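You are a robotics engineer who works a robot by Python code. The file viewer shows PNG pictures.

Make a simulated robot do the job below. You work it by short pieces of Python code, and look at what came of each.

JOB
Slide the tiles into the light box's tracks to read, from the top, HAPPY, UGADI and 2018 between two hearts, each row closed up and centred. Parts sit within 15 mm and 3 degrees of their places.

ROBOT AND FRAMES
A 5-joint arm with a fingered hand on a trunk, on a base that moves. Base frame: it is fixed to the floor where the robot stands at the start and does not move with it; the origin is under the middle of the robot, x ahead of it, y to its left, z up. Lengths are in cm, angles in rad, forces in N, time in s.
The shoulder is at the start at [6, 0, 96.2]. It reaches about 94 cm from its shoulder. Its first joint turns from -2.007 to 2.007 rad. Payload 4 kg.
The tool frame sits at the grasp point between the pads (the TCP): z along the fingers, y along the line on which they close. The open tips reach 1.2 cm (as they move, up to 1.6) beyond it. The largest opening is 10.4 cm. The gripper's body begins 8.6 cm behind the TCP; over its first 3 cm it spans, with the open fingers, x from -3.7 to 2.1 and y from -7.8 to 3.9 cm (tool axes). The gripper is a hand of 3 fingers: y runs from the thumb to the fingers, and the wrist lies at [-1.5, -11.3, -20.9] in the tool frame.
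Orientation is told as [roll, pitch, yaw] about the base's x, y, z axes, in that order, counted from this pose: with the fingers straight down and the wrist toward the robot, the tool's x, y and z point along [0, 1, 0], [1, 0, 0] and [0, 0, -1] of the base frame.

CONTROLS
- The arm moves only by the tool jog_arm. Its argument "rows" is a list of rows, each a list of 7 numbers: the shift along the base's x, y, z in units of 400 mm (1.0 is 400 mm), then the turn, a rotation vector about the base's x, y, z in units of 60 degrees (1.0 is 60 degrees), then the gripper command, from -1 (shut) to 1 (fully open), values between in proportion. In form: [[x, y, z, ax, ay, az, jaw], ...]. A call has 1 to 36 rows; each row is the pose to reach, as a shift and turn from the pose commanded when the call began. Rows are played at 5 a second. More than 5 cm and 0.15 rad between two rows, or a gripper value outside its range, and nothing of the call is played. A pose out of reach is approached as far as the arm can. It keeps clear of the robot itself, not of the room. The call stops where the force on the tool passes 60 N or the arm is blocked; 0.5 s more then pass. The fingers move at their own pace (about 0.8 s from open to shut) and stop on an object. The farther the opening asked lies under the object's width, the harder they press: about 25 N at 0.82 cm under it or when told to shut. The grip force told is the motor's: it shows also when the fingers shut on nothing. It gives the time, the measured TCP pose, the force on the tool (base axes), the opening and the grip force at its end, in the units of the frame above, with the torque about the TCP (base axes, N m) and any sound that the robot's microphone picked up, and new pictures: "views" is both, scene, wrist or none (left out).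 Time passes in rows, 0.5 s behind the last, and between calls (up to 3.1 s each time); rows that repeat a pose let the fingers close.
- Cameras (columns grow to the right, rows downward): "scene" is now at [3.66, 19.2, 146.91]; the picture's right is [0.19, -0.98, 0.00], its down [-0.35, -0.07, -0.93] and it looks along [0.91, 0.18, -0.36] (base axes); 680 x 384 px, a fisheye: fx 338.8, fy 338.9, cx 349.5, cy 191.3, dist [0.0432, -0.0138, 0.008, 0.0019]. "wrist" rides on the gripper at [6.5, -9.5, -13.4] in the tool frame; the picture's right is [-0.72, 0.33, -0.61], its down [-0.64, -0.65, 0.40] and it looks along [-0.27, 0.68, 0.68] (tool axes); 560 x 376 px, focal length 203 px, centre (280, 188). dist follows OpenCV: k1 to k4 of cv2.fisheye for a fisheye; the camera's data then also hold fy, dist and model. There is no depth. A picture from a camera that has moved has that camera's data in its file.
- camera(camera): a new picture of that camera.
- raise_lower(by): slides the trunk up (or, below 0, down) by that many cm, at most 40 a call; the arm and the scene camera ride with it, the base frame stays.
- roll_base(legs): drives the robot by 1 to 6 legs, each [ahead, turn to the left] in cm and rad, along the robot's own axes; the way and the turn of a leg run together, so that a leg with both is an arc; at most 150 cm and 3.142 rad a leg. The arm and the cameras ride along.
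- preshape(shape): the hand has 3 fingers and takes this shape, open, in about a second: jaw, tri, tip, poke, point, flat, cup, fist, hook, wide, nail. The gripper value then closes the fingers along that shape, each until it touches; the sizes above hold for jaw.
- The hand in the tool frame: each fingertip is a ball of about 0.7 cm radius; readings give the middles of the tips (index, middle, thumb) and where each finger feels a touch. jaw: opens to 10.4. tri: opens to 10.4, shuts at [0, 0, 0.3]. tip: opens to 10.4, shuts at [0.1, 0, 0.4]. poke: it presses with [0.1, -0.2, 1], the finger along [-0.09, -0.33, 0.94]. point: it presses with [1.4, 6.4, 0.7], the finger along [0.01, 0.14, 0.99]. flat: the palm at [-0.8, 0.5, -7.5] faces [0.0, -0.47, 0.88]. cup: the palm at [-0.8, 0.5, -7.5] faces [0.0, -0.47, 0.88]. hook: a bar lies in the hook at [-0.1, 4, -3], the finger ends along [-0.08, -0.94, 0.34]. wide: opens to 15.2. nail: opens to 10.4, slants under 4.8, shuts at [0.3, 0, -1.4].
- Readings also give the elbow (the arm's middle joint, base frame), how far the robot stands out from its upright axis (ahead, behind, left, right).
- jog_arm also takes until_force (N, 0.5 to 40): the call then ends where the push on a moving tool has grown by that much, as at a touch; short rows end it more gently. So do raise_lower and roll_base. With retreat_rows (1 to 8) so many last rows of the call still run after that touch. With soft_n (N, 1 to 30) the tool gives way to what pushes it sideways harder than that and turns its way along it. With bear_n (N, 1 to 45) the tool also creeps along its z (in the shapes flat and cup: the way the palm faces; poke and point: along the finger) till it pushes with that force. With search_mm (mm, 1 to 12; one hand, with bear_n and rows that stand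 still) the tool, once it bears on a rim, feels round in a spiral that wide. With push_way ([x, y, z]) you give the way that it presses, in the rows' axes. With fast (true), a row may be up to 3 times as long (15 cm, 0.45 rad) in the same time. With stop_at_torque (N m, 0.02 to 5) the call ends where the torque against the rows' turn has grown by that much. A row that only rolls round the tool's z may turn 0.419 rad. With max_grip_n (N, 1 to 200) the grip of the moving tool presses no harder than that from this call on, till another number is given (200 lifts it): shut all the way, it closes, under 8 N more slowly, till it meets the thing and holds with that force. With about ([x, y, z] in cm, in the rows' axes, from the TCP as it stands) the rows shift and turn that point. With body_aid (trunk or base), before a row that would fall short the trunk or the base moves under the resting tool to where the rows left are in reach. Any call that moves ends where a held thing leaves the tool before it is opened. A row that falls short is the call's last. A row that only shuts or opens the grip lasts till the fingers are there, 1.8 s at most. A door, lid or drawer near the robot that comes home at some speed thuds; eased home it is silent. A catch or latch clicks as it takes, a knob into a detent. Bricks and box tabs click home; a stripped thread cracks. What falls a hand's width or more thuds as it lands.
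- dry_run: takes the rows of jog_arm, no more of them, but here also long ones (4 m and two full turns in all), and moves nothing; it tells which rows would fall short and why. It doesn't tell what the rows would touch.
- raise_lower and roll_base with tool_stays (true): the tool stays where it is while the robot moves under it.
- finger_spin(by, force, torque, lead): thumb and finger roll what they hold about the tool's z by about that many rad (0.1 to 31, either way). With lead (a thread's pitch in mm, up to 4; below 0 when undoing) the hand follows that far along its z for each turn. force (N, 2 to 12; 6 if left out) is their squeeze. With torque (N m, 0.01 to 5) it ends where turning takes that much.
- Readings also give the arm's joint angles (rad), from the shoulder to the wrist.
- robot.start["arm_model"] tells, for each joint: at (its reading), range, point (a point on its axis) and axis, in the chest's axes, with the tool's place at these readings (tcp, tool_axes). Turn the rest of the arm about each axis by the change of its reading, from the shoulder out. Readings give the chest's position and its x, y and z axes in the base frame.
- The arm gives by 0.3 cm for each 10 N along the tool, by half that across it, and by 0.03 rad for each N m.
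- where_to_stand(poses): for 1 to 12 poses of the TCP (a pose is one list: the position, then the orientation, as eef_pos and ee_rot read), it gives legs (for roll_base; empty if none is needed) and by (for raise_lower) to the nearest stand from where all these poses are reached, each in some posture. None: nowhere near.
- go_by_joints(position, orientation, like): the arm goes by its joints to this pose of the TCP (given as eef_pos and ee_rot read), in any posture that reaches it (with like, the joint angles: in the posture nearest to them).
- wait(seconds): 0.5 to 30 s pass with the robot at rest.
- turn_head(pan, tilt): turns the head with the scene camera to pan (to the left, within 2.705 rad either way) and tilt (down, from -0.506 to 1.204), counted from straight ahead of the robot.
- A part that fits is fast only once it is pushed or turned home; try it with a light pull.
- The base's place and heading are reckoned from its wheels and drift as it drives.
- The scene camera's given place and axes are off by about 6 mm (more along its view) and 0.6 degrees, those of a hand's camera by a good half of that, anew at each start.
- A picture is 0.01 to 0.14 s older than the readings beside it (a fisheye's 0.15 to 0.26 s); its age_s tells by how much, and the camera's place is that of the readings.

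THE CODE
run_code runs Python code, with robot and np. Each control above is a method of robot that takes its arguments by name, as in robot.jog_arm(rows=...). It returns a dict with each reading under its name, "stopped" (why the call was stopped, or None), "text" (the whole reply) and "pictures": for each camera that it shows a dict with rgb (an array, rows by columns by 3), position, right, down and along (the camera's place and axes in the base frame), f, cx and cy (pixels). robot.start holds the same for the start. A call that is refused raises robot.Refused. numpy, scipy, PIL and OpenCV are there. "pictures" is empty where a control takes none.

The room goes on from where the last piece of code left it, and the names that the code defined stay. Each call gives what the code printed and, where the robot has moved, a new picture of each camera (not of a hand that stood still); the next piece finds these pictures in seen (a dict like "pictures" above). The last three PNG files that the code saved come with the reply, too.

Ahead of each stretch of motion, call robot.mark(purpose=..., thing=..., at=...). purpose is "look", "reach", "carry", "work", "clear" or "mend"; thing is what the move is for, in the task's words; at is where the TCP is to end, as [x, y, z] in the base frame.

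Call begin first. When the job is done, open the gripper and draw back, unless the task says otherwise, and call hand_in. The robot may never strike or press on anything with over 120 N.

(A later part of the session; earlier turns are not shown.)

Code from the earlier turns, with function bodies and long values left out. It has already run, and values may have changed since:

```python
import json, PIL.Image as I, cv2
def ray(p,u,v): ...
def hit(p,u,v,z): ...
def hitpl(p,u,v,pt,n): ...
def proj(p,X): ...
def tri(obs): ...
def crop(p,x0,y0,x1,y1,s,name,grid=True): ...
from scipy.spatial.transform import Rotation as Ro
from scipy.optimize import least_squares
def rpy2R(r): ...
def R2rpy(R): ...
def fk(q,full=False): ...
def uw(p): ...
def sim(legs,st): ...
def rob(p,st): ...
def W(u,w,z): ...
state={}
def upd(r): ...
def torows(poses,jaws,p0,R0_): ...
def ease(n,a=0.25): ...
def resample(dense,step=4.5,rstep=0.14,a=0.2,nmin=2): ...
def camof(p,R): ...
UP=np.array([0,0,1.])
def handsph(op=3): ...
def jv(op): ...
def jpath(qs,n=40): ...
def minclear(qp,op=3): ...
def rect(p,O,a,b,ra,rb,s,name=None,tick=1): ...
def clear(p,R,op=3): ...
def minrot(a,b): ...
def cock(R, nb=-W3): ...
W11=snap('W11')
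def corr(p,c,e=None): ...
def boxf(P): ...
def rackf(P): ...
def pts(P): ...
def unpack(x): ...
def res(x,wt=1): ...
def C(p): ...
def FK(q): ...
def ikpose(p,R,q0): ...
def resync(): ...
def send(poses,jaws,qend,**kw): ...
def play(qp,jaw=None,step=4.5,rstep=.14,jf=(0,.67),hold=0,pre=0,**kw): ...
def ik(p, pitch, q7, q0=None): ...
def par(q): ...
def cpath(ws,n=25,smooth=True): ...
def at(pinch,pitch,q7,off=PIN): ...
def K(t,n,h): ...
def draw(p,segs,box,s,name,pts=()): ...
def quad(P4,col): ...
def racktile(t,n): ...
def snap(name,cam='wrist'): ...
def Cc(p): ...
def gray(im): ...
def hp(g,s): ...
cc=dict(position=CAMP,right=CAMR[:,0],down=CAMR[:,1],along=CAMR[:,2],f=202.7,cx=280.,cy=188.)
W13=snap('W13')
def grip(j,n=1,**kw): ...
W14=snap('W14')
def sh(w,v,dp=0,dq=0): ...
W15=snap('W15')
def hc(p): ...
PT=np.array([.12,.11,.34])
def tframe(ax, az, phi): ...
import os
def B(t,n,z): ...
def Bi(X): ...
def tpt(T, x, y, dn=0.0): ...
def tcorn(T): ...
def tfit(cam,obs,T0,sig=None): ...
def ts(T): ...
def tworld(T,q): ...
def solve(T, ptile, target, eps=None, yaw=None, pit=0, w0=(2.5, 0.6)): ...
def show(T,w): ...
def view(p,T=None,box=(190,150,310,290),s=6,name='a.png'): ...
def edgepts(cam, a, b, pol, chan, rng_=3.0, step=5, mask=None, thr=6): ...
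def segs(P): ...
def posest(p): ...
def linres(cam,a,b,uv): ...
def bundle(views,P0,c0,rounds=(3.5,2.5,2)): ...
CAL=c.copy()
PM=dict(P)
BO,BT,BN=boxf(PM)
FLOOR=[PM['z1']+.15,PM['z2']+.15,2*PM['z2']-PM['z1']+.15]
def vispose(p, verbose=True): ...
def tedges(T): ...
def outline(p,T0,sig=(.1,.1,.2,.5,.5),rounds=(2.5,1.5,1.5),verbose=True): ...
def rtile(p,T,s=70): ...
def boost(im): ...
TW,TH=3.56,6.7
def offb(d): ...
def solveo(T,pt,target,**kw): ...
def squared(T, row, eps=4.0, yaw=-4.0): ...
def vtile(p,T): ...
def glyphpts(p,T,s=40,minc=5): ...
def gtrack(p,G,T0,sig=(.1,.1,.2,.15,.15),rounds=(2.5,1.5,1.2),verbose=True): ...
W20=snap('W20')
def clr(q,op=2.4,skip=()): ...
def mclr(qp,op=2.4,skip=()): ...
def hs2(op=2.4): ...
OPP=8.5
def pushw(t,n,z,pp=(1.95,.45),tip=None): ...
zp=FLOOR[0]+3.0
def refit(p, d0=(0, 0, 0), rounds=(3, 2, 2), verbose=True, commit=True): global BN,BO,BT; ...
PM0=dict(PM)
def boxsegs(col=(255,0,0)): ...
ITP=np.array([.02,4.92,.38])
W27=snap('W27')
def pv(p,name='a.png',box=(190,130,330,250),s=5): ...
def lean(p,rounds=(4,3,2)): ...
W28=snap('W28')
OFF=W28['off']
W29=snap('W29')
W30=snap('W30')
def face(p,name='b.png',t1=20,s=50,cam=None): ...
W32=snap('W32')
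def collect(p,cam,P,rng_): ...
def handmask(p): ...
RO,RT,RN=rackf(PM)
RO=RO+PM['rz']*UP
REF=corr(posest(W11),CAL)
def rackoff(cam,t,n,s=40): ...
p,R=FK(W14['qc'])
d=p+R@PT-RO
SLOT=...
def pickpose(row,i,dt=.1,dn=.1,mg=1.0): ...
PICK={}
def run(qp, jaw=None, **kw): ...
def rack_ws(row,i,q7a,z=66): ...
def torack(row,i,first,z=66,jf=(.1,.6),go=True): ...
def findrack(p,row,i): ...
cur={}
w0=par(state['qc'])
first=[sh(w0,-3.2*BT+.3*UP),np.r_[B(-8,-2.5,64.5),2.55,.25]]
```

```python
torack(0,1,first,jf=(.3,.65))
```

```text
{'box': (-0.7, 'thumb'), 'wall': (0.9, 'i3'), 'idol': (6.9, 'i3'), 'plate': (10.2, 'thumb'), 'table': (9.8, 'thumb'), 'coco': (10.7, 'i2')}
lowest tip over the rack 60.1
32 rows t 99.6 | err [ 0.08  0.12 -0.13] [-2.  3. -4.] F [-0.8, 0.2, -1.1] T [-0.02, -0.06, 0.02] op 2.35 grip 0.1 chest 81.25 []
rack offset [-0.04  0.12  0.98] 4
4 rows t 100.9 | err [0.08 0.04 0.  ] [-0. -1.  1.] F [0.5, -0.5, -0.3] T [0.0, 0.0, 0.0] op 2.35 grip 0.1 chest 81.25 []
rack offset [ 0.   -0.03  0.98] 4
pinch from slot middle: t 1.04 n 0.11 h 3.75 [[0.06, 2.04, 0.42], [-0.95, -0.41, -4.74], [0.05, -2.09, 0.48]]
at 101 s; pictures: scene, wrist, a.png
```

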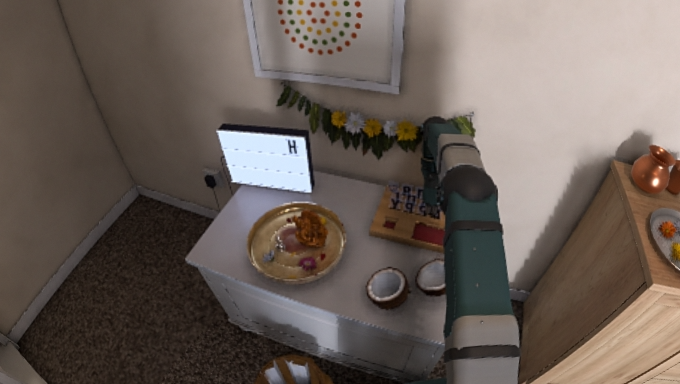

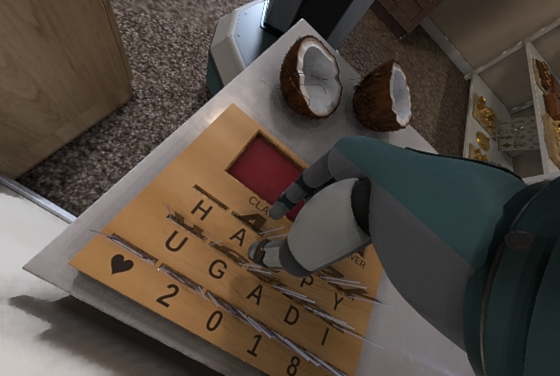

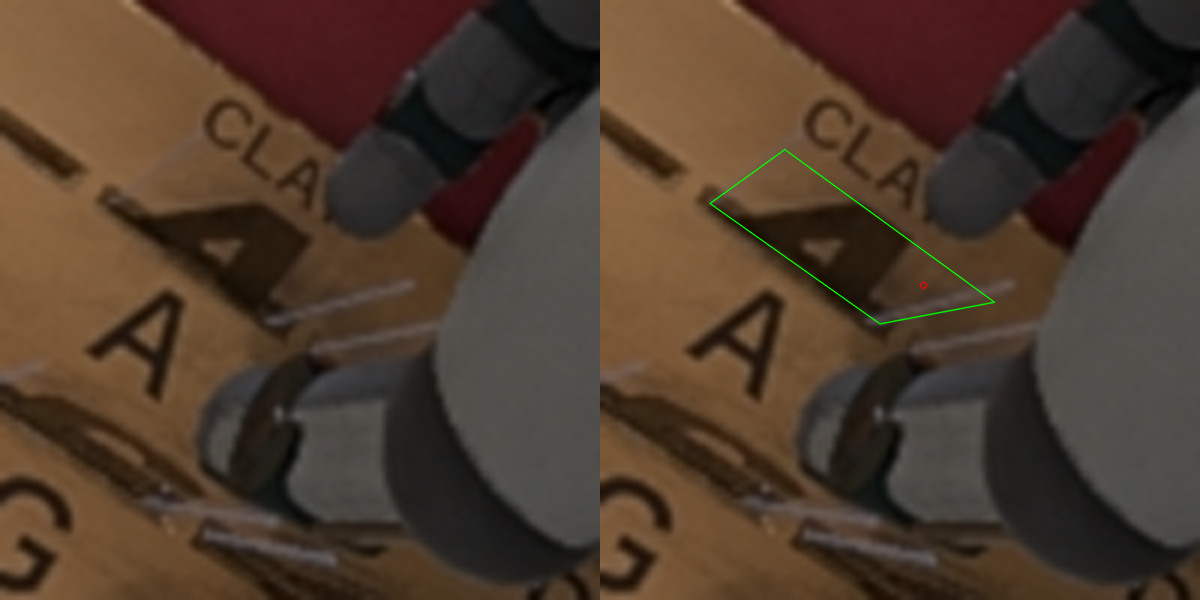

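```python
def pick(row,i):
    nm,tc,n0=SLOT[row][i];o=cur['off'];w0=par(state['qc'])
    wg=at(K(tc+1.07+o[0],n0-.12+o[1],3.75),w0[3],w0[4],PT);q=ik(wg[:3],*wg[3:])[0]
    j=state['jaw'];r=send([FK(q)]*2,[j,-1],q,max_grip_n=8)
    t=r.get('touch');print(t,r['fingertips'])
    ck=cock(FK(q)[1],-RN);cur['phi0']=ck[3]
    w=par(q);robot.mark(purpose='carry',thing='tile '+nm,at=[float(x) for x in B(-.9,-.1,FLOOR[row]+5.5)])
    if ck[1]<24: ws=[sh(w,1.15*UP),sh(w,1.45*UP-.6*RN),sh(w,1.65*UP-1.6*RN),sh(w,3.5*UP-2.6*RN)]
    else: ws=[sh(w,1.1*UP),sh(w,1.35*UP-.7*RN),sh(w,1.35*UP-1.7*RN),sh(w,1.45*UP-2.6*RN),sh(w,3.3*UP-3.8*RN)]
    r=play(cpath(ws),step=.65);p=snap('held');cur['held']=p;print(r['fingertips'])
    draw(hc(p),[],(205,185,295,270),6,'b.png')
    return r
def carry(row,go=True,T0=None):
    T=np.array([np.radians(5.6),np.radians(1.5),np.radians(cur['phi0']+2),2.9,1.25]) if T0 is None else T0;cur['T']=T
    zb=FLOOR[row]+(.6 if row<2 else 2.3)
    wP=solve(T,tpt(T,0,TH),(-1.1,1.3,zb),yaw=-8);w=par(state['qc']);u=uw(w)[0]
    zm=max(67.5,wP[2]-2)
    ws=[np.r_[W(u+1.5,uw(w)[1]-1.6,65.5),w[3]-.13,w[4]+.45],np.r_[W((u+47)/2,28,zm),2.9,-0.8],np.r_[wP[:3]-3.5*BT-1.0*BN+UP*(.3 if row==0 else 2.5),wP[3]+.08,wP[4]-.35],wP]
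    qp=cpath(ws);print(mclr(qp,.2))
    cs=[[FK(q)[0]+FK(q)[1]@v for v in tcorn(T).values()] for q in qp[10:]];cs=np.array(cs).reshape(-1,3);uws=np.array([uw(x) for x in cs])
    over=(uws[:,0]<32)&(uws[:,1]>31.3+3.4*row);print('tile lowest %.1f'%cs[:,2].min(),'over other tiles',cs[over,2].min() if over.any() else None,'max t %.2f'%Bi(cs)[:,0].max())
    if not go:return
    r=run(qp,max_grip_n=4)
    p=snap('presq');p['held']=True;cur['presq']=p
    refit(p,commit=False);vispose(p)
    cur['T']=T=outline(p,T,rounds=(3.5,2.5,1.5,1.5));cur['G']=glyphpts(p,T);vtile(p,T)
    tview(p,T)
def tview(p,T,name='a.png',box=(205,190,285,270),s=7):
    cam=p['cam'];a=draw(cam,[],box,s,None);b=draw(cam,boxsegs()+quad([p['vp']+p['vR']@v for v in tcorn(T).values()],(0,255,0)),box,s,None)
    c_=cv2.resize(rtile(p,T),None,fx=a.shape[0]/651,fy=a.shape[0]/651);c_=c_[:a.shape[0]]
    if c_.shape[0]<a.shape[0]:c_=np.pad(c_,((0,a.shape[0]-c_.shape[0]),(0,0),(0,0)))
    I.fromarray(boost(np.hstack([a,b,c_]))).save(name)
r=pick(0,1)
if r['stopped'] is None and 'touch' in r: carry(0)
```

```text
2 rows t 102.3 | err [-0.08 -0.05 -0.07] [-2. -0. -1.] F [-0.1, 0.4, 0.6] T [0.01, -0.01, 0.01] op 0.0 grip 7.7 chest 81.25 ['touch: [[0.22, 0.21, 0.53], -, [0.14, -0.01, 0.24]]']
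[[0.22, 0.21, 0.53], None, [0.14, -0.01, 0.24]] [[0.21, 0.58, 0.39], [-0.95, -0.4, -4.92], [-0.03, -0.48, 0.37]]
10 rows t 104.6 | err [0.09 0.02 0.1 ] [-2. -1. -4.] F [-0.6, -0.4, -0.4] T [0.04, 0.02, -0.02] op 0.0 grip 8.4 chest 81.25 ['touch: [[0.32, 0.16, 0.41], -, [0.03, 0.1, 0.24]]']
[[0.21, 0.58, 0.39], [-0.9, -0.35, -5.87], [-0.03, -0.48, 0.37]]
{'box': (5.1, 'thumb'), 'wall': (1.6, 'i3'), 'idol': (10.3, 'i3'), 'plate': (15.1, 'i2'), 'table': (9.4, 'thumb'), 'coco': (9.0, 'i2')}
tile lowest 57.9 over other tiles 57.86665933365317 max t -1.09
33 rows t 111.5 | err [ 0.2   0.14 -0.15] [-1.  2.  1.] F [-0.2, -0.3, 1.1] T [-0.02, -0.04, 0.02] op 0.0 grip 3.9 chest 81.25 ['touch: [[0.04, 0.21, 0.33], -, [0.14, 0.07, 0.47]]']
box moved t 0.29 n -0.06 turn -0.05 deg ['rail0', 'rail1', 'rail2', 'toplip', 'topb', 'back', 'face0', 'face1', 'face2', 'left2', 'bot'] cost 9.0
vision-cmd (t,n,z) [-0.09  0.13 -0.02] rot [0. 2. 1.] edges 11 cost 11.9
ax 3.6 az 3.1 phi 11.0 a 2.85 b 1.30 {'L': (14, -0.02, 0.13), 'To': (9, 0.02, 0.09), 'Bo': (11, 0.04, 0.37), 'R': (2, -0.56, 0.03)}
seen: eps,yaw,pit [23.1 -9.7 -2.5] pinch [-6.14  1.04 69.95] {'TL': array([-4.06,  1.57, 72.23]), 'BL': array([-1.43,  1.28, 66.07]), 'BR': array([-4.61,  0.69, 64.74]), 'TR': array([-7.24,  0.98, 70.9 ])}
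at 112 s; pictures: scene, wrist, b.png, a.png
```

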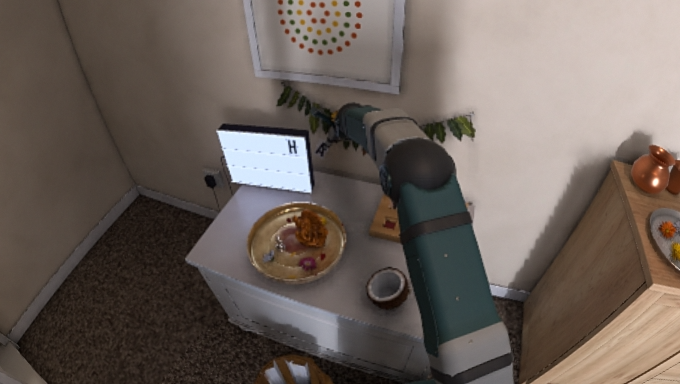

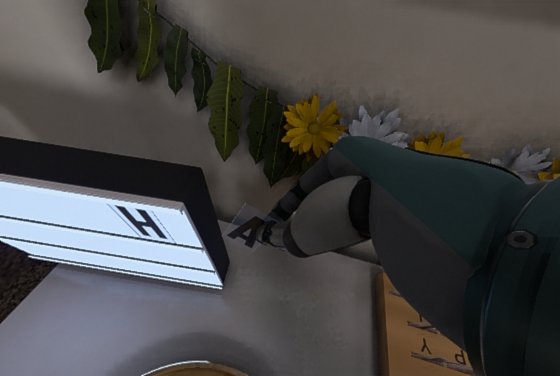

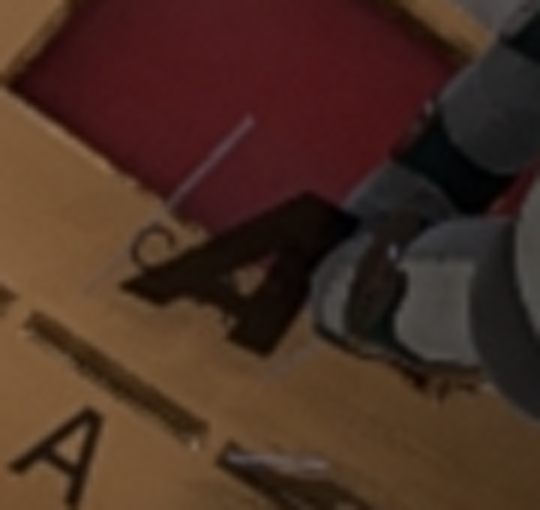

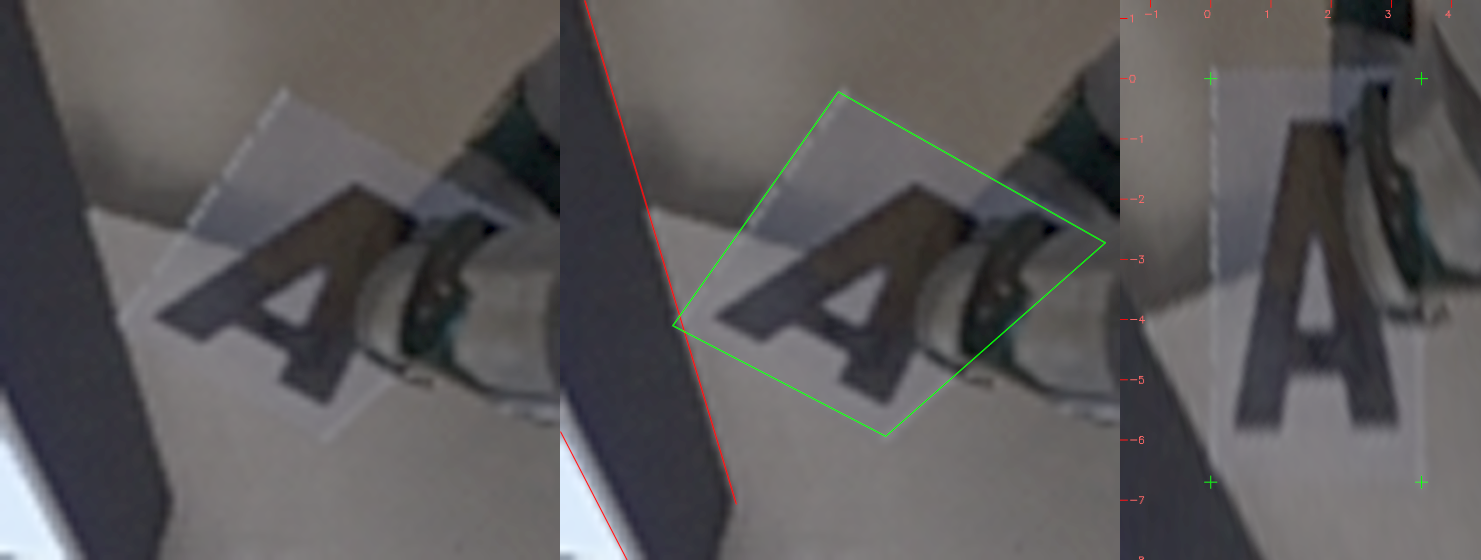

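```python
def square(row,eps_c=1.8):
    global OFF
    p=cur['presq'];T=cur['T'].copy();OFF=p['off'];w0=par(state['qc'])
    a,c_,pn=tworld(T,state['qc']);bl=c_['BL']+offb(OFF)
    Cpt=B(0,bl[1],bl[2])-OFF;T2=T.copy()
    for _ in range(3):
        w=at(Cpt,w0[3],w0[4],tpt(T2,0,TH));a=tworld(T2,ik(w[:3],*w[3:])[0])[0];T2[2]+=a[0]-np.radians(eps_c)
    ws=[at(Cpt,w0[3],w0[4],tpt(T+(T2-T)*f,0,TH)) for f in np.linspace(0,1,7)];show(T2,ws[-1])
    T3=T2.copy();T3[2]-=np.radians(5);print('expect',ts(T3))
    wE=solveo(T3,tpt(T3,0,TH),(-.35,-.6,FLOOR[row]+.7),eps=6)
    robot.mark(purpose='work',thing="square the tile against the light box's side",at=[float(x) for x in ws[-1][:3]])
    r=play(cpath(ws,8),step=.6)
    robot.mark(purpose='carry',thing='tile into its track',at=[float(x) for x in B(-.9,-.1,FLOOR[row]+5.5)])
    r=play(cpath([sh(ws[-1],-.75*BT-.3*BN),wE]),step=1.1)
    p=snap('entry');p['held']=True;cur['entry']=p;refit(p,commit=False);vispose(p)
    Tg=gtrack(p,cur['G'],T3,rounds=(3.5,2.5,1.5,1.2));To=outline(p,Tg);cur['T']=T=(Tg+To)/2;vtile(p,T);tview(p,T)
p=cur['presq'];refit(p);vispose(p)
square(0)
```

```text
box moved t 0.29 n -0.06 turn -0.05 deg ['rail0', 'rail1', 'rail2', 'toplip', 'topb', 'back', 'face0', 'face1', 'face2', 'left2', 'bot'] cost 9.0
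vision-cmd (t,n,z) [ 0.21  0.08 -0.03] rot [0. 2. 1.] edges 11 cost 8.8
q [-0.19  0.97  0.93  0.47  0.9 ] e 0.01 eps,yaw,pit [ 1.8 -6.2 -5.8] pinch [-3.2   1.46 71.41] TL [-0.41  1.9  72.76] BL [-0.2   1.22 66.09] BR [-3.68  0.84 66.02]
expect ax 3.6 az 3.1 phi 27.4 a 2.85 b 1.30
8 rows t 113.5 | err [-0.14 -0.06  0.1 ] [ 1.  3. -3.] F [0.0, 0.0, 0.4] T [-0.02, 0.01, 0.0] op 0.0 grip 4.1 chest 81.25 ['touch: [[0.18, 0.21, 0.34], -, [0.1, 0.1, 0.25]]']
4 rows t 114.7 | err [ 0.04 -0.22 -0.04] [-2.  1.  0.] F [0.2, -0.1, 0.4] T [0.02, -0.01, 0.0] op 0.0 grip 4.0 chest 81.25 ['touch: [[0.08, 0.1, 0.26], -, [0.08, 0.1, 0.32]]']
box moved t -0.13 n 0.07 turn 0.08 deg ['rail0', 'rail1', 'rail2', 'toplip', 'topb', 'back', 'face1', 'left1', 'face2', 'left2', 'bot'] cost 5.5
vision-cmd (t,n,z) [-0.02  0.14 -0.05] rot [-1. -1. -1.] edges 11 cost 7.1
glyph ax 5.1 az 3.5 phi 23.9 a 2.84 b 1.29 n 164 of 566 mad 0.13
ax 5.6 az 3.7 phi 24.4 a 2.86 b 1.33 {'L': (11, -0.05, 0.13), 'To': (10, -0.01, 0.11), 'Bo': (11, 0.01, 0.09), 'R': (2, -0.68, 0.03)}
seen: eps,yaw,pit [ 9.2 -0.9  0.5] pinch [-3.96 -0.66 71.48] {'TL': array([-1.36, -0.63, 73.22]), 'BL': array([-0.29, -0.57, 66.61]), 'BR': array([-3.74, -0.62, 66.05]), 'TR': array([-4.81, -0.68, 72.66])}
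at 115 s; pictures: scene, wrist, a.png
```

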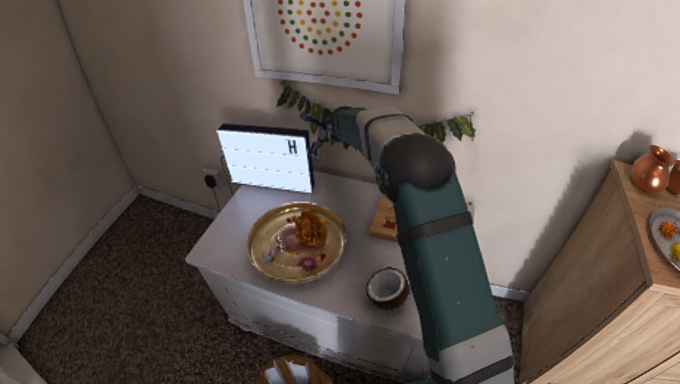

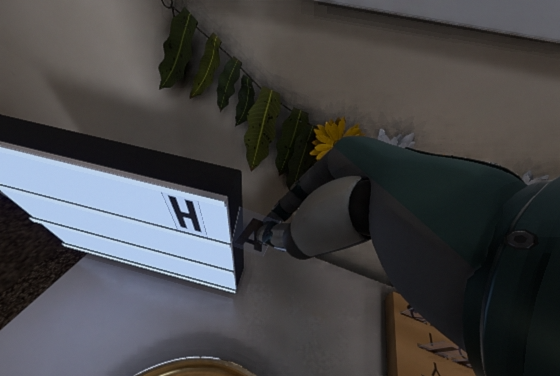

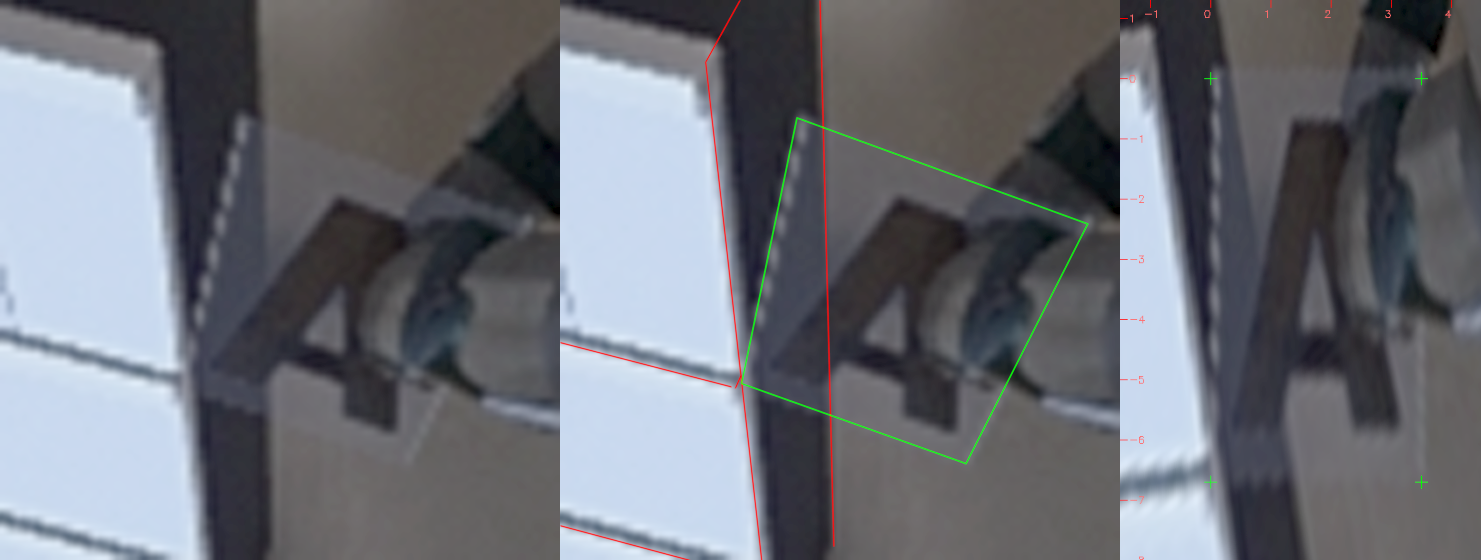

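```python
def enter(row,eps=6.):
    global OFF
    p=cur['entry'];T=cur['T'];OFF=p['off']*.6+.4*(cur.get('offavg',p['off']));F=FLOOR[row]
    wA=solveo(T,tpt(T,0,TH),(.4,-.5,F+.6),eps=eps);wB=solveo(T,tpt(T,0,TH),(.42,.06,F+.55),eps=eps)
    pn=tworld(T,ik(wB[:3],*wB[3:])[0])[2]+offb(OFF)
    if pn[1]<.13: wB=sh(wB,(.13-pn[1])*BN)
    wC=sh(wB,-.47*UP);show(T,wC)
    r=play(cpath([wA,wB,wC]),step=.5)
    p=snap('seat');p['held']=True;cur['seat']=p;refit(p,commit=False);vispose(p)
    Tg=gtrack(p,cur['G'],T+np.radians([2,1,-1,0,0]),sig=(.1,.1,.2,.05,.05));print('free',end=' ');vtile(p,T);a,c_=vtile(p,Tg);cur['Ts']=Tg
    print('bottom edge over floor at the mouth %.2f'%(c_['BL'][2]-c_['BL'][0]*np.tan(np.radians(a[0]))-F));tview(p,Tg)
def slide(row,dz=0.,dn=0.):
    global OFF
    p=cur['seat'];T=cur['T'];OFF=p['off'];F=FLOOR[row]+dz;ws=[]
    t0=(tworld(T,state['qc'])[2]+offb(OFF))[0]
    for t,n,eps,g in [(t0+.5,.13+dn,5.3,.03),(-1.8,-.02+dn/2,3.2,.06),(-.82,-.08,2.5,.08)]:
        e=np.radians(eps);z=F+g+(TH-T[4])/np.cos(e)+t*np.tan(e);ws.append(solveo(T,PT,(t,n,z),eps=eps))
    show(T,ws[-1])
    r=play(cpath(ws),step=.38,rstep=.03,until_force=2.5,hold=1)
    p=snap('in');p['held']=True;cur['in']=p;refit(p,commit=False);vispose(p)
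    Tg=gtrack(p,cur['G'],T+np.radians([-2,-1.5,.5,0,0]),rounds=(3.5,2.5,1.5,1.2));print('free',end=' ');vtile(p,T);vtile(p,Tg);tview(p,Tg)
enter(0)
```

```text
q [-0.2   0.92  1.06  0.34  0.76] e 0.01 eps,yaw,pit [ 6.   2.1 -0. ] pinch [-2.95  0.03 70.91] TL [-0.26 -0.08 72.51] BL [ 0.44 -0.08 65.84] BR [-3.04  0.05 65.48]
6 rows t 116.2 | err [ 0.02 -0.27  0.04] [-1. -4. -2.] F [0.9, -0.6, 0.1] T [-0.01, -0.01, -0.01] op 0.0 grip 4.1 chest 81.25 ['touch: [[0.12, 0.22, 0.27], -, [0.12, 0.08, 0.27]]']
box moved t -0.18 n 0.06 turn 0.00 deg ['rail0', 'rail1', 'rail2', 'toplip', 'topb', 'back', 'face1', 'left1', 'face2', 'left2', 'bot'] cost 7.2
vision-cmd (t,n,z) [0.08 0.13 0.  ] rot [-0. -5. -1.] edges 11 cost 9.5
glyph ax 6.4 az 4.6 phi 23.6 a 2.83 b 1.33 n 159 of 566 mad 0.13
free seen: eps,yaw,pit [6.1 2.  0.2] pinch [-2.87  0.15 70.91] {'TL': array([-0.18,  0.05, 72.52]), 'BL': array([ 0.53,  0.07, 65.86]), 'BR': array([-2.94,  0.2 , 65.48]), 'TR': array([-3.66,  0.17, 72.14])}
seen: eps,yaw,pit [ 6.7  3.4 -0.3] pinch [-2.87  0.15 70.91] {'TL': array([-0.23, -0.01, 72.56]), 'BL': array([ 0.56, -0.04, 65.91]), 'BR': array([-2.91,  0.17, 65.5 ]), 'TR': array([-3.7 ,  0.2 , 72.15])}
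bottom edge over floor at the mouth 0.12
at 116 s; pictures: scene, wrist, a.png
```

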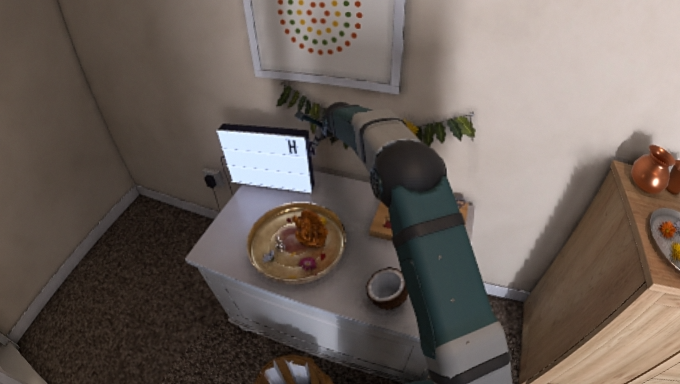

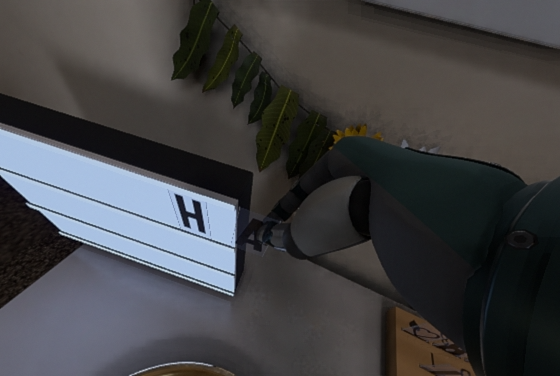

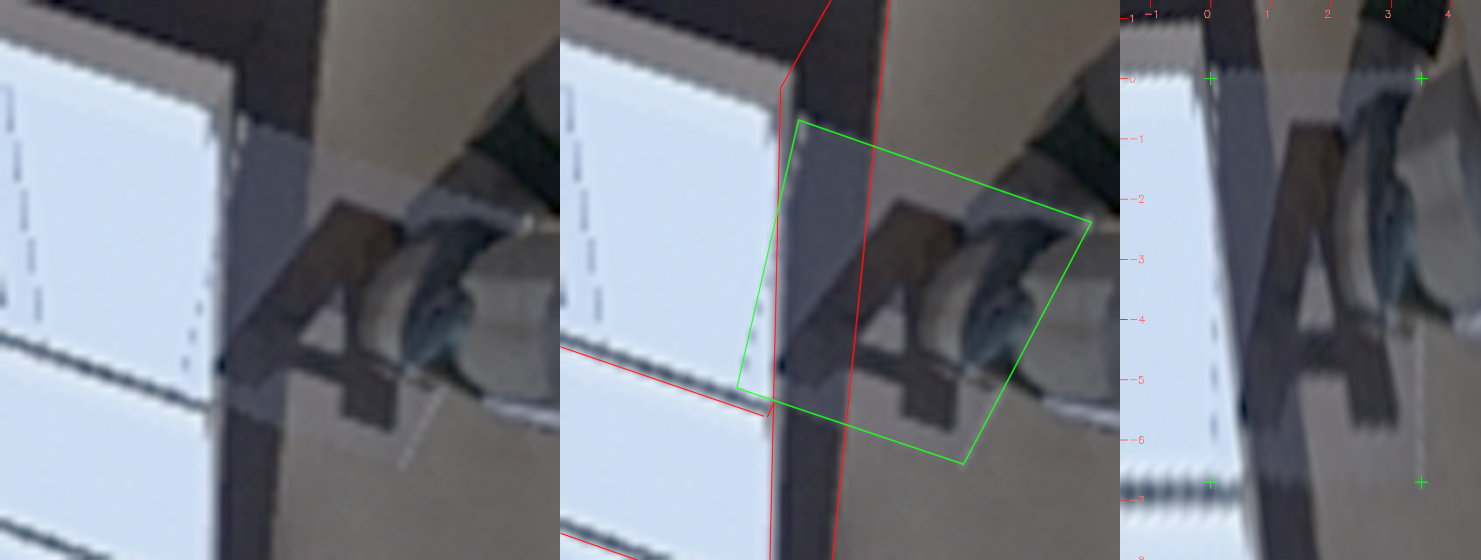

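```python
def mouth(p,row,P=None,s=110):
    O,t,n=boxf(P or PM);F=FLOOR[row]
    rect(p['cam'],O-.09*n+F*UP,-t,UP,(-2.2,3.3),(-1.2,7.6),s,'t.png',.5);im=np.array(I.open('t.png'));os.remove('t.png');im=boost(im)
    for z in (0,6.835):cv2.line(im,(int(2.2*s),int((7.6-z)*s)),(int(2.45*s),int((7.6-z)*s)),(0,255,0),1)
    return im
I.fromarray(np.hstack([mouth(W20,0,PM0),mouth(cur['seat'],0)])).save('a.png')
```

```text
at 116 s; pictures: a.png
```

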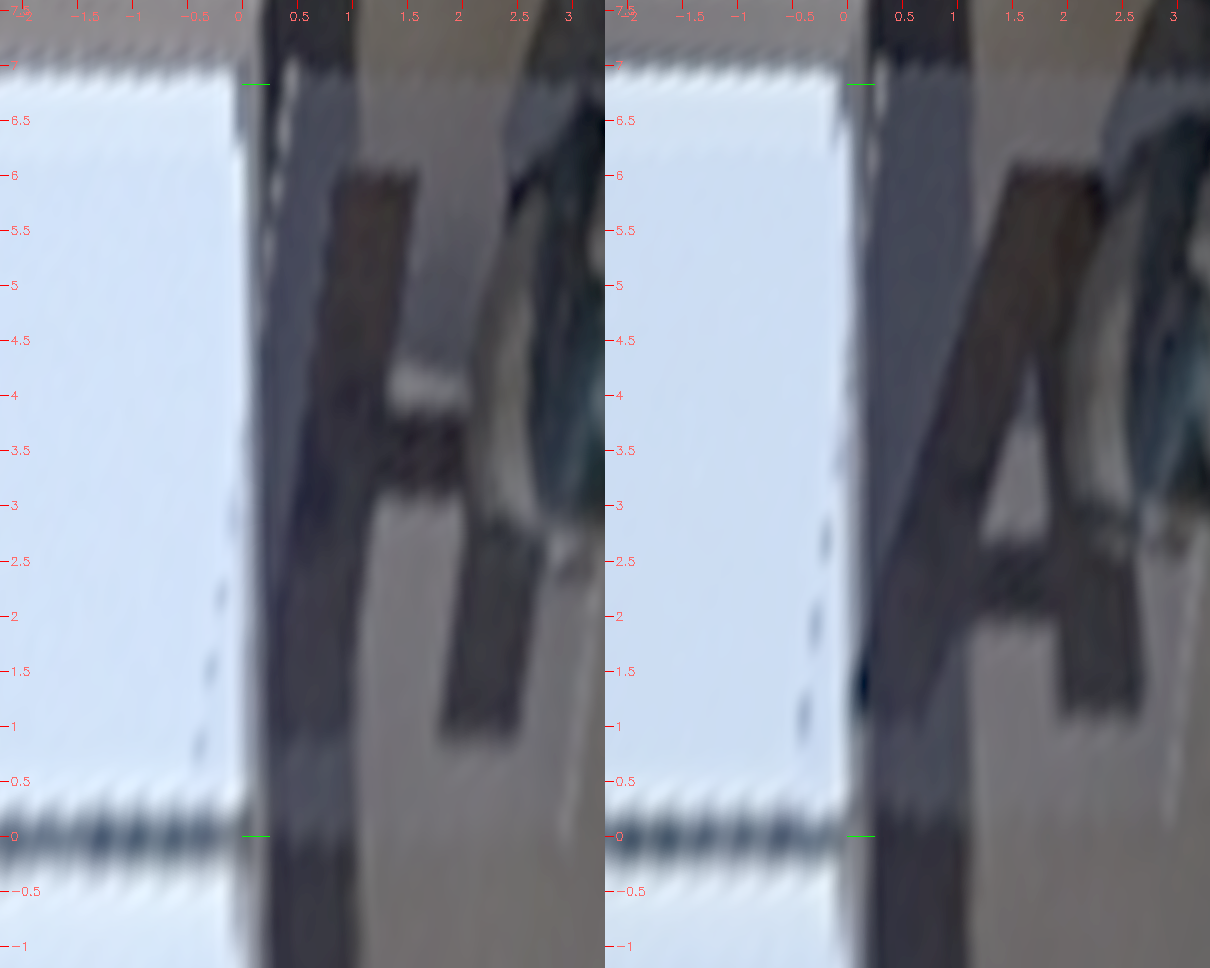

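```python
def slide(row,down=0.,dz=0.,dn=0.):
    global OFF
    p=cur['seat'];T=cur['T'];OFF=p['off'];F=FLOOR[row]+dz;ws=[]
    t0=(tworld(T,state['qc'])[2]+offb(OFF))[0]
    if abs(down)>.03 or abs(dn)>.03: ws.append(sh(par(state['qc']),-down*UP+dn*BN))
    for t,n,eps,g in [(t0+.5,.13+dn,5.3,.0),(-1.8,-.02+dn/2,3.2,.05),(-.84,-.08,2.5,.07)]:
        e=np.radians(eps);z=F+g+(TH-T[4])/np.cos(e)+t*np.tan(e);ws.append(solveo(T,PT,(t,n,z),eps=eps))
    show(T,ws[-1])
    r=play(cpath(ws),step=.36,rstep=.03,until_force=2.5,hold=1)
    p=snap('in');p['held']=True;cur['in']=p;refit(p,commit=False);vispose(p)
    Tg=gtrack(p,cur['G'],T+np.radians([-2,-1.5,.5,0,0]),rounds=(3.5,2.5,1.5,1.2));print('free',end=' ');vtile(p,T);vtile(p,Tg);tview(p,Tg);cur['Ti']=Tg
slide(0,down=.1,dz=-.03)
```

```text
q [-0.22  0.97  0.94  0.44  0.68] e 0.01 eps,yaw,pit [ 2.5  6.6 -0. ] pinch [-0.91 -0.2  71.11] TL [ 1.86 -0.53 72.54] BL [ 2.15 -0.53 65.85] BR [-1.32 -0.13 65.7 ]
9 rows t 118.1 | err [ 0.   -0.08  0.03] [ 2. -4. -1.] F [-1.0, -0.8, 0.2] T [0.0, 0.07, 0.0] op 0.0 grip 3.7 chest 81.25 ['touch: [[0.22, 0.35, 0.55], -, [-0.04, 0.01, 0.29]]']
box moved t -0.19 n 0.00 turn 0.09 deg ['rail0', 'rail1', 'rail2', 'toplip', 'topb', 'back', 'face1', 'left1', 'face2', 'left2', 'bot'] cost 5.0
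vision-cmd (t,n,z) [0.21 0.14 0.02] rot [ 2. -5. -2.] edges 11 cost 7.4
glyph ax 0.8 az 0.4 phi 24.8 a 2.84 b 1.22 n 220 of 566 mad 0.18
free seen: eps,yaw,pit [2.7 6.5 0.2] pinch [-0.7  -0.06 71.13] {'TL': array([ 2.06, -0.38, 72.57]), 'BL': array([ 2.38, -0.36, 65.88]), 'BR': array([-1.1 ,  0.03, 65.72]), 'TR': array([-1.41,  0.01, 72.41])}
seen: eps,yaw,pit [2.2 1.  1.2] pinch [-0.7  -0.06 71.13] {'TL': array([ 2.09, -0.13, 72.46]), 'BL': array([ 2.34,  0.01, 65.76]), 'BR': array([-1.15,  0.07, 65.63]), 'TR': array([-1.41, -0.07, 72.33])}
at 118 s; pictures: scene, wrist, a.png
```

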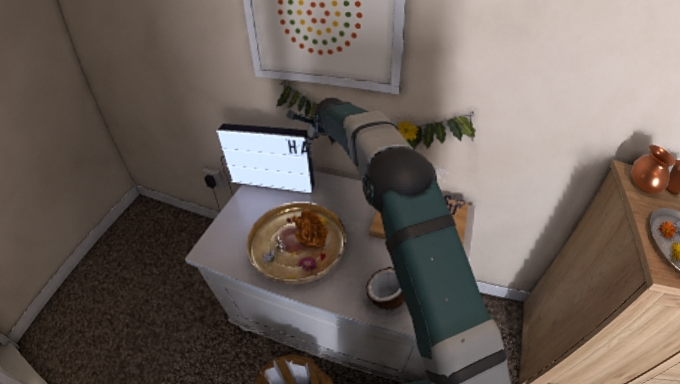

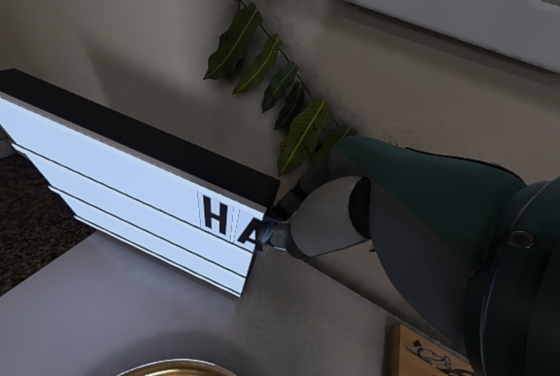

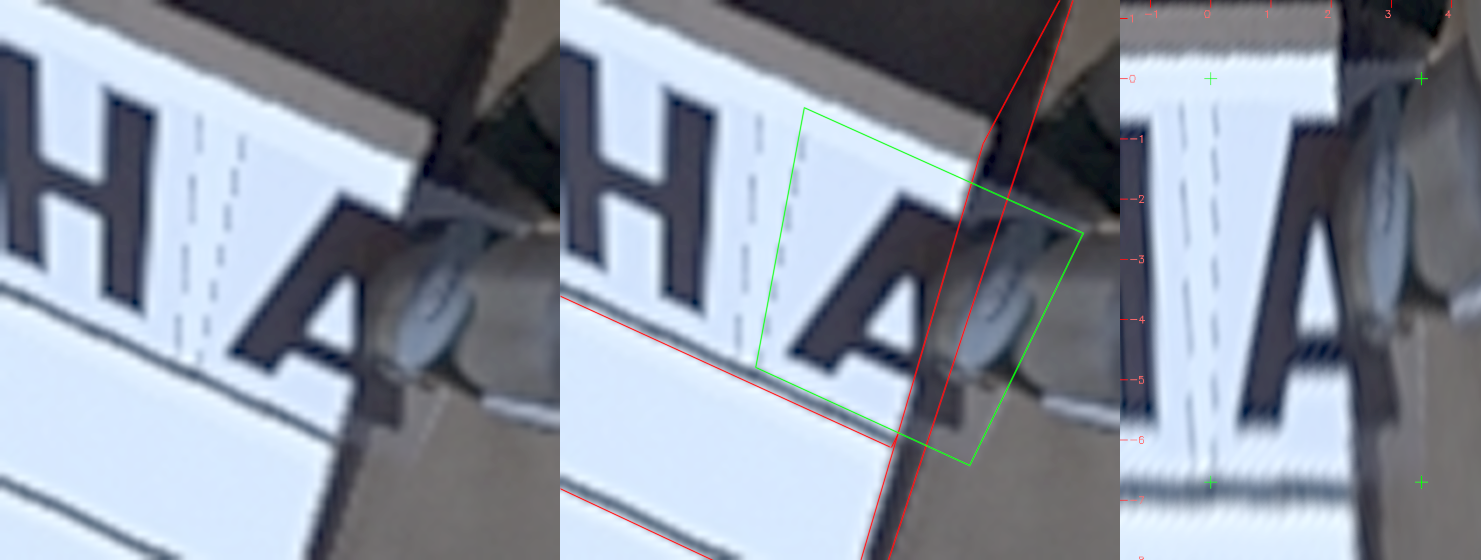

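```python
def shiftbox(t,n,a=0):
    global BO,BT,BN
    O=BO+t*BT+n*BN;PM['bx'],PM['by']=O[:2];PM['ba']+=np.radians(a);BO,BT,BN=boxf(PM)
shiftbox(-.17,.04,.05)
PP={0:(1.95,.45)}
def release(row):
    global OFF,zp
    OFF=np.zeros(3);zp=FLOOR[row]+3.0;w0=par(state['qc']);pp=PP[row]
    wS=pushw(-2.9,-.5,zp,pp);w1=sh(w0,-.15*BT);wm=sh(w1,-2.0*BT-.2*BN)
    robot.mark(purpose='clear',thing='tile in its track',at=[float(x) for x in wm[:3]])
    q=ik(w1[:3],*w1[3:])[0];r=send([FK(q)]*2,[jv(2.8)]*2,q)
    ws=[wm,np.r_[(wm[:3]+wS[:3])/2-1.0*BT,(wm[3:]+wS[3:])/2],wS]
    qp=cpath(ws);print(mclr(qp,OPP))
    robot.mark(purpose='work',thing='push the tile along its track',at=[float(x) for x in pushw(2.4,-.83,zp,pp)[:3]])
    r=play(qp,jv(OPP),step=2.2,jf=(.1,.7))
    r=play(cpath([pushw(-1.7,-.5,zp,pp),pushw(-1.1,-.6,zp,pp)]),step=.7)
    lookpush()
def lookpush(name='a.png',t1=20):
    p=snap('push');cur['push']=p;d,_=refit(p,commit=False);vispose(p);cur['d']=d
    loose(p);print('tip seen',Bi(p['vp']+p['vR']@ITP),'loose fit',Bi(p['lp']+p['lR']@ITP),p['tips'][0]);face(p,name,t1,40,p['lcam'])
def loose(p):
    # hand pose against the box, letting the box be off its last place
    base=corr(posest(p),CAL);S0_=segs(PM);piv=B(0,0,0)
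    def camx(x):
        Rm=Ro.from_rotvec(x[2]*UP).as_matrix();c_=corr(base,x[3:]);o=dict(c_)
        o['position']=Rm.T@(c_['position']-piv-x[0]*BT-x[1]*BN)+piv
        for k in('right','down','along'):o[k]=Rm.T@c_[k]
        return o
    x=np.zeros(9)
    for rg in (4,2.5,2):
        D=collect(p,camx(x),PM,rg)
        f=lambda x:np.concatenate([linres(camx(x),S0_[k][0],S0_[k][1],uv)/(.25*np.sqrt(len(uv)/2)) for k,uv in D]+[x[3:]/np.r_[[.06]*3,[.0015]*3],x[:3]/[.3,.3,.01]])
        x=least_squares(f,x,loss='soft_l1').x
    cam=camx(x);M=np.stack([cam[k] for k in('right','down','along')],1);c0=corr(cc,CAL);M0=np.stack([c0[k] for k in('right','down','along')],1)
    p['lR']=M@M0.T;p['lp']=cam['position']-p['lR']@c0['position'];p['lcam']=cam
for p in (W27,W28,W29,W30):pass
release(0)
```

```text
2 rows t 119.0 | err [0.08 0.05 0.01] [ 2. -4.  0.] F [0.6, -0.5, 0.4] T [0.0, -0.03, -0.01] op 2.12 grip 0.0 chest 81.25 []
{'box': (1.0, 'i1'), 'wall': (2.3, 'i2'), 'idol': (3.7, 't2'), 'plate': (9.6, 'thumb'), 'table': (12.8, 'thumb'), 'coco': (18.3, 'wr')}
6 rows t 120.8 | err [0.02 0.01 0.1 ] [-1. -1.  2.] F [-0.9, -0.3, 0.7] T [-0.01, 0.02, 0.03] op 8.58 grip 0.0 chest 81.25 []
4 rows t 122.0 | err [ 0.03 -0.05  0.11] [-0.  3. -2.] F [0.1, -0.6, 0.6] T [-0.02, 0.02, 0.01] op 8.58 grip 0.0 chest 81.25 []
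box moved t 0.05 n -0.01 turn -0.10 deg ['rail0', 'rail1', 'rail2', 'back', 'face0', 'left0', 'face1', 'left1', 'left2', 'bot'] cost 8.7
vision-cmd (t,n,z) [0.02 0.11 0.15] rot [-0.  2. -0.] edges 10 cost 9.6
tip seen [-1.07 -0.48 68.86] loose fit [-1.07 -0.45 68.84] [-0.02  4.88  0.38]
at 122 s; pictures: scene, wrist, a.png
```

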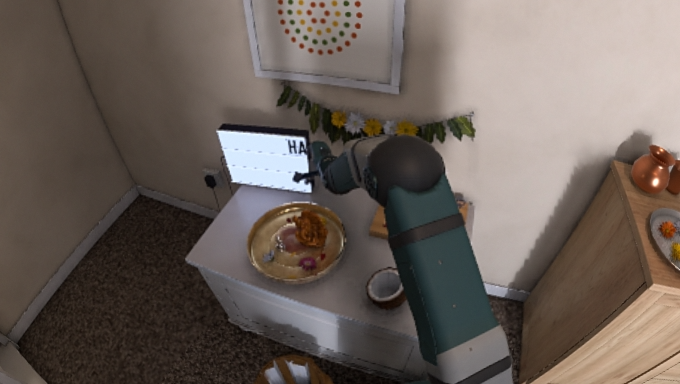

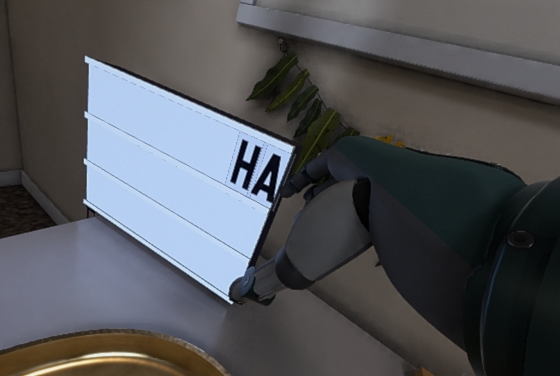

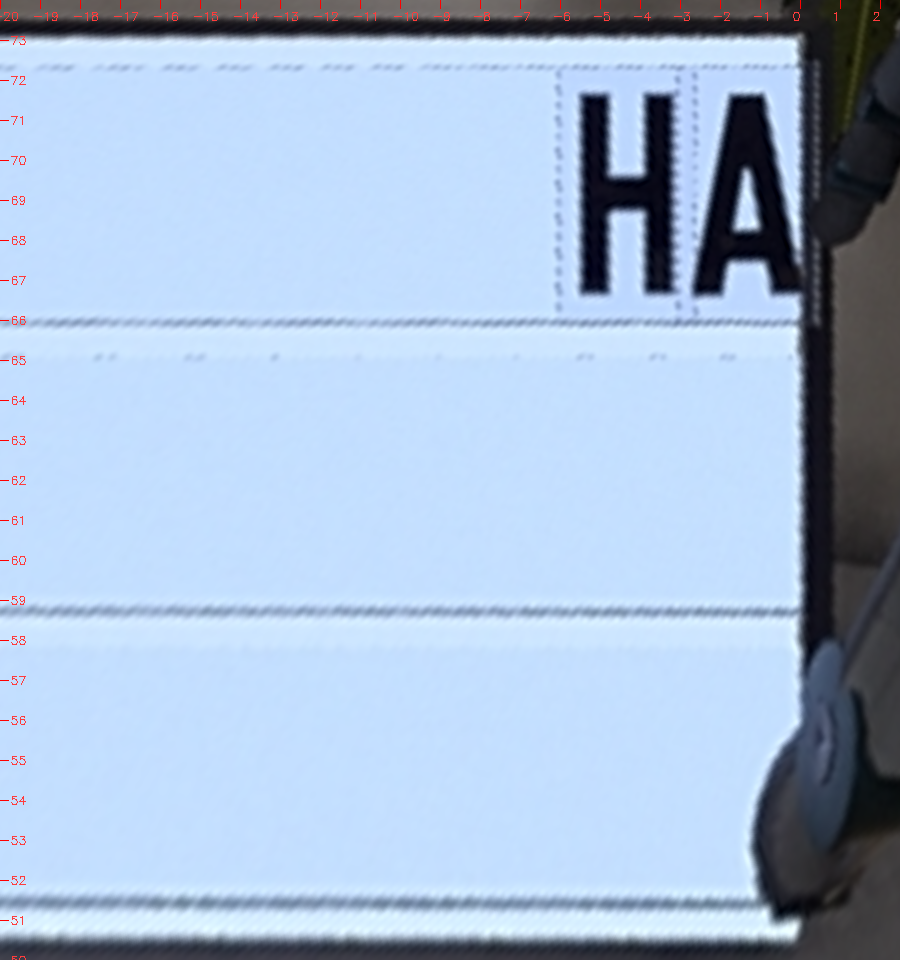

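```python
p=cur['push'];OFF=p['off']
ws=[pushw(-1.1,-1.3,zp),pushw(1.5,-1.45,zp),pushw(4.1,-1.35,zp),pushw(4.2,-1.05,zp),pushw(3.7,-.95,zp)]
robot.mark(purpose='mend',thing='draw tile A back off tile H',at=[float(x) for x in pushw(2.1,-.95,zp)[:3]])
r=play(cpath(ws),step=1.0)
lookpush()
_=rect(cur['push']['lcam'],B(0,-.08,0),-BT,UP,(-7,2),(64.5,73.5),100,'b.png',.5)
```

```text
9 rows t 124.4 | err [ 0.19 -0.04 -0.03] [-3.  1. -1.] F [-0.5, 1.3, 0.0] T [0.02, 0.0, 0.03] op 8.73 grip 0.1 chest 81.25 ['touch: [[-0.46, 5.49, 1.02], -, -]']
box moved t -0.08 n 0.12 turn -0.03 deg ['rail0', 'rail1', 'rail2', 'left0', 'left1', 'face2', 'left2', 'bot'] cost 15.4
vision-cmd (t,n,z) [ 0.12  0.12 -0.04] rot [-5. -1.  1.] edges 8 cost 16.4
tip seen [ 3.82 -0.94 68.54] loose fit [ 3.82 -0.96 68.56] [-0.02  4.88  0.38]
at 124 s; pictures: scene, wrist, a.png, b.png
```

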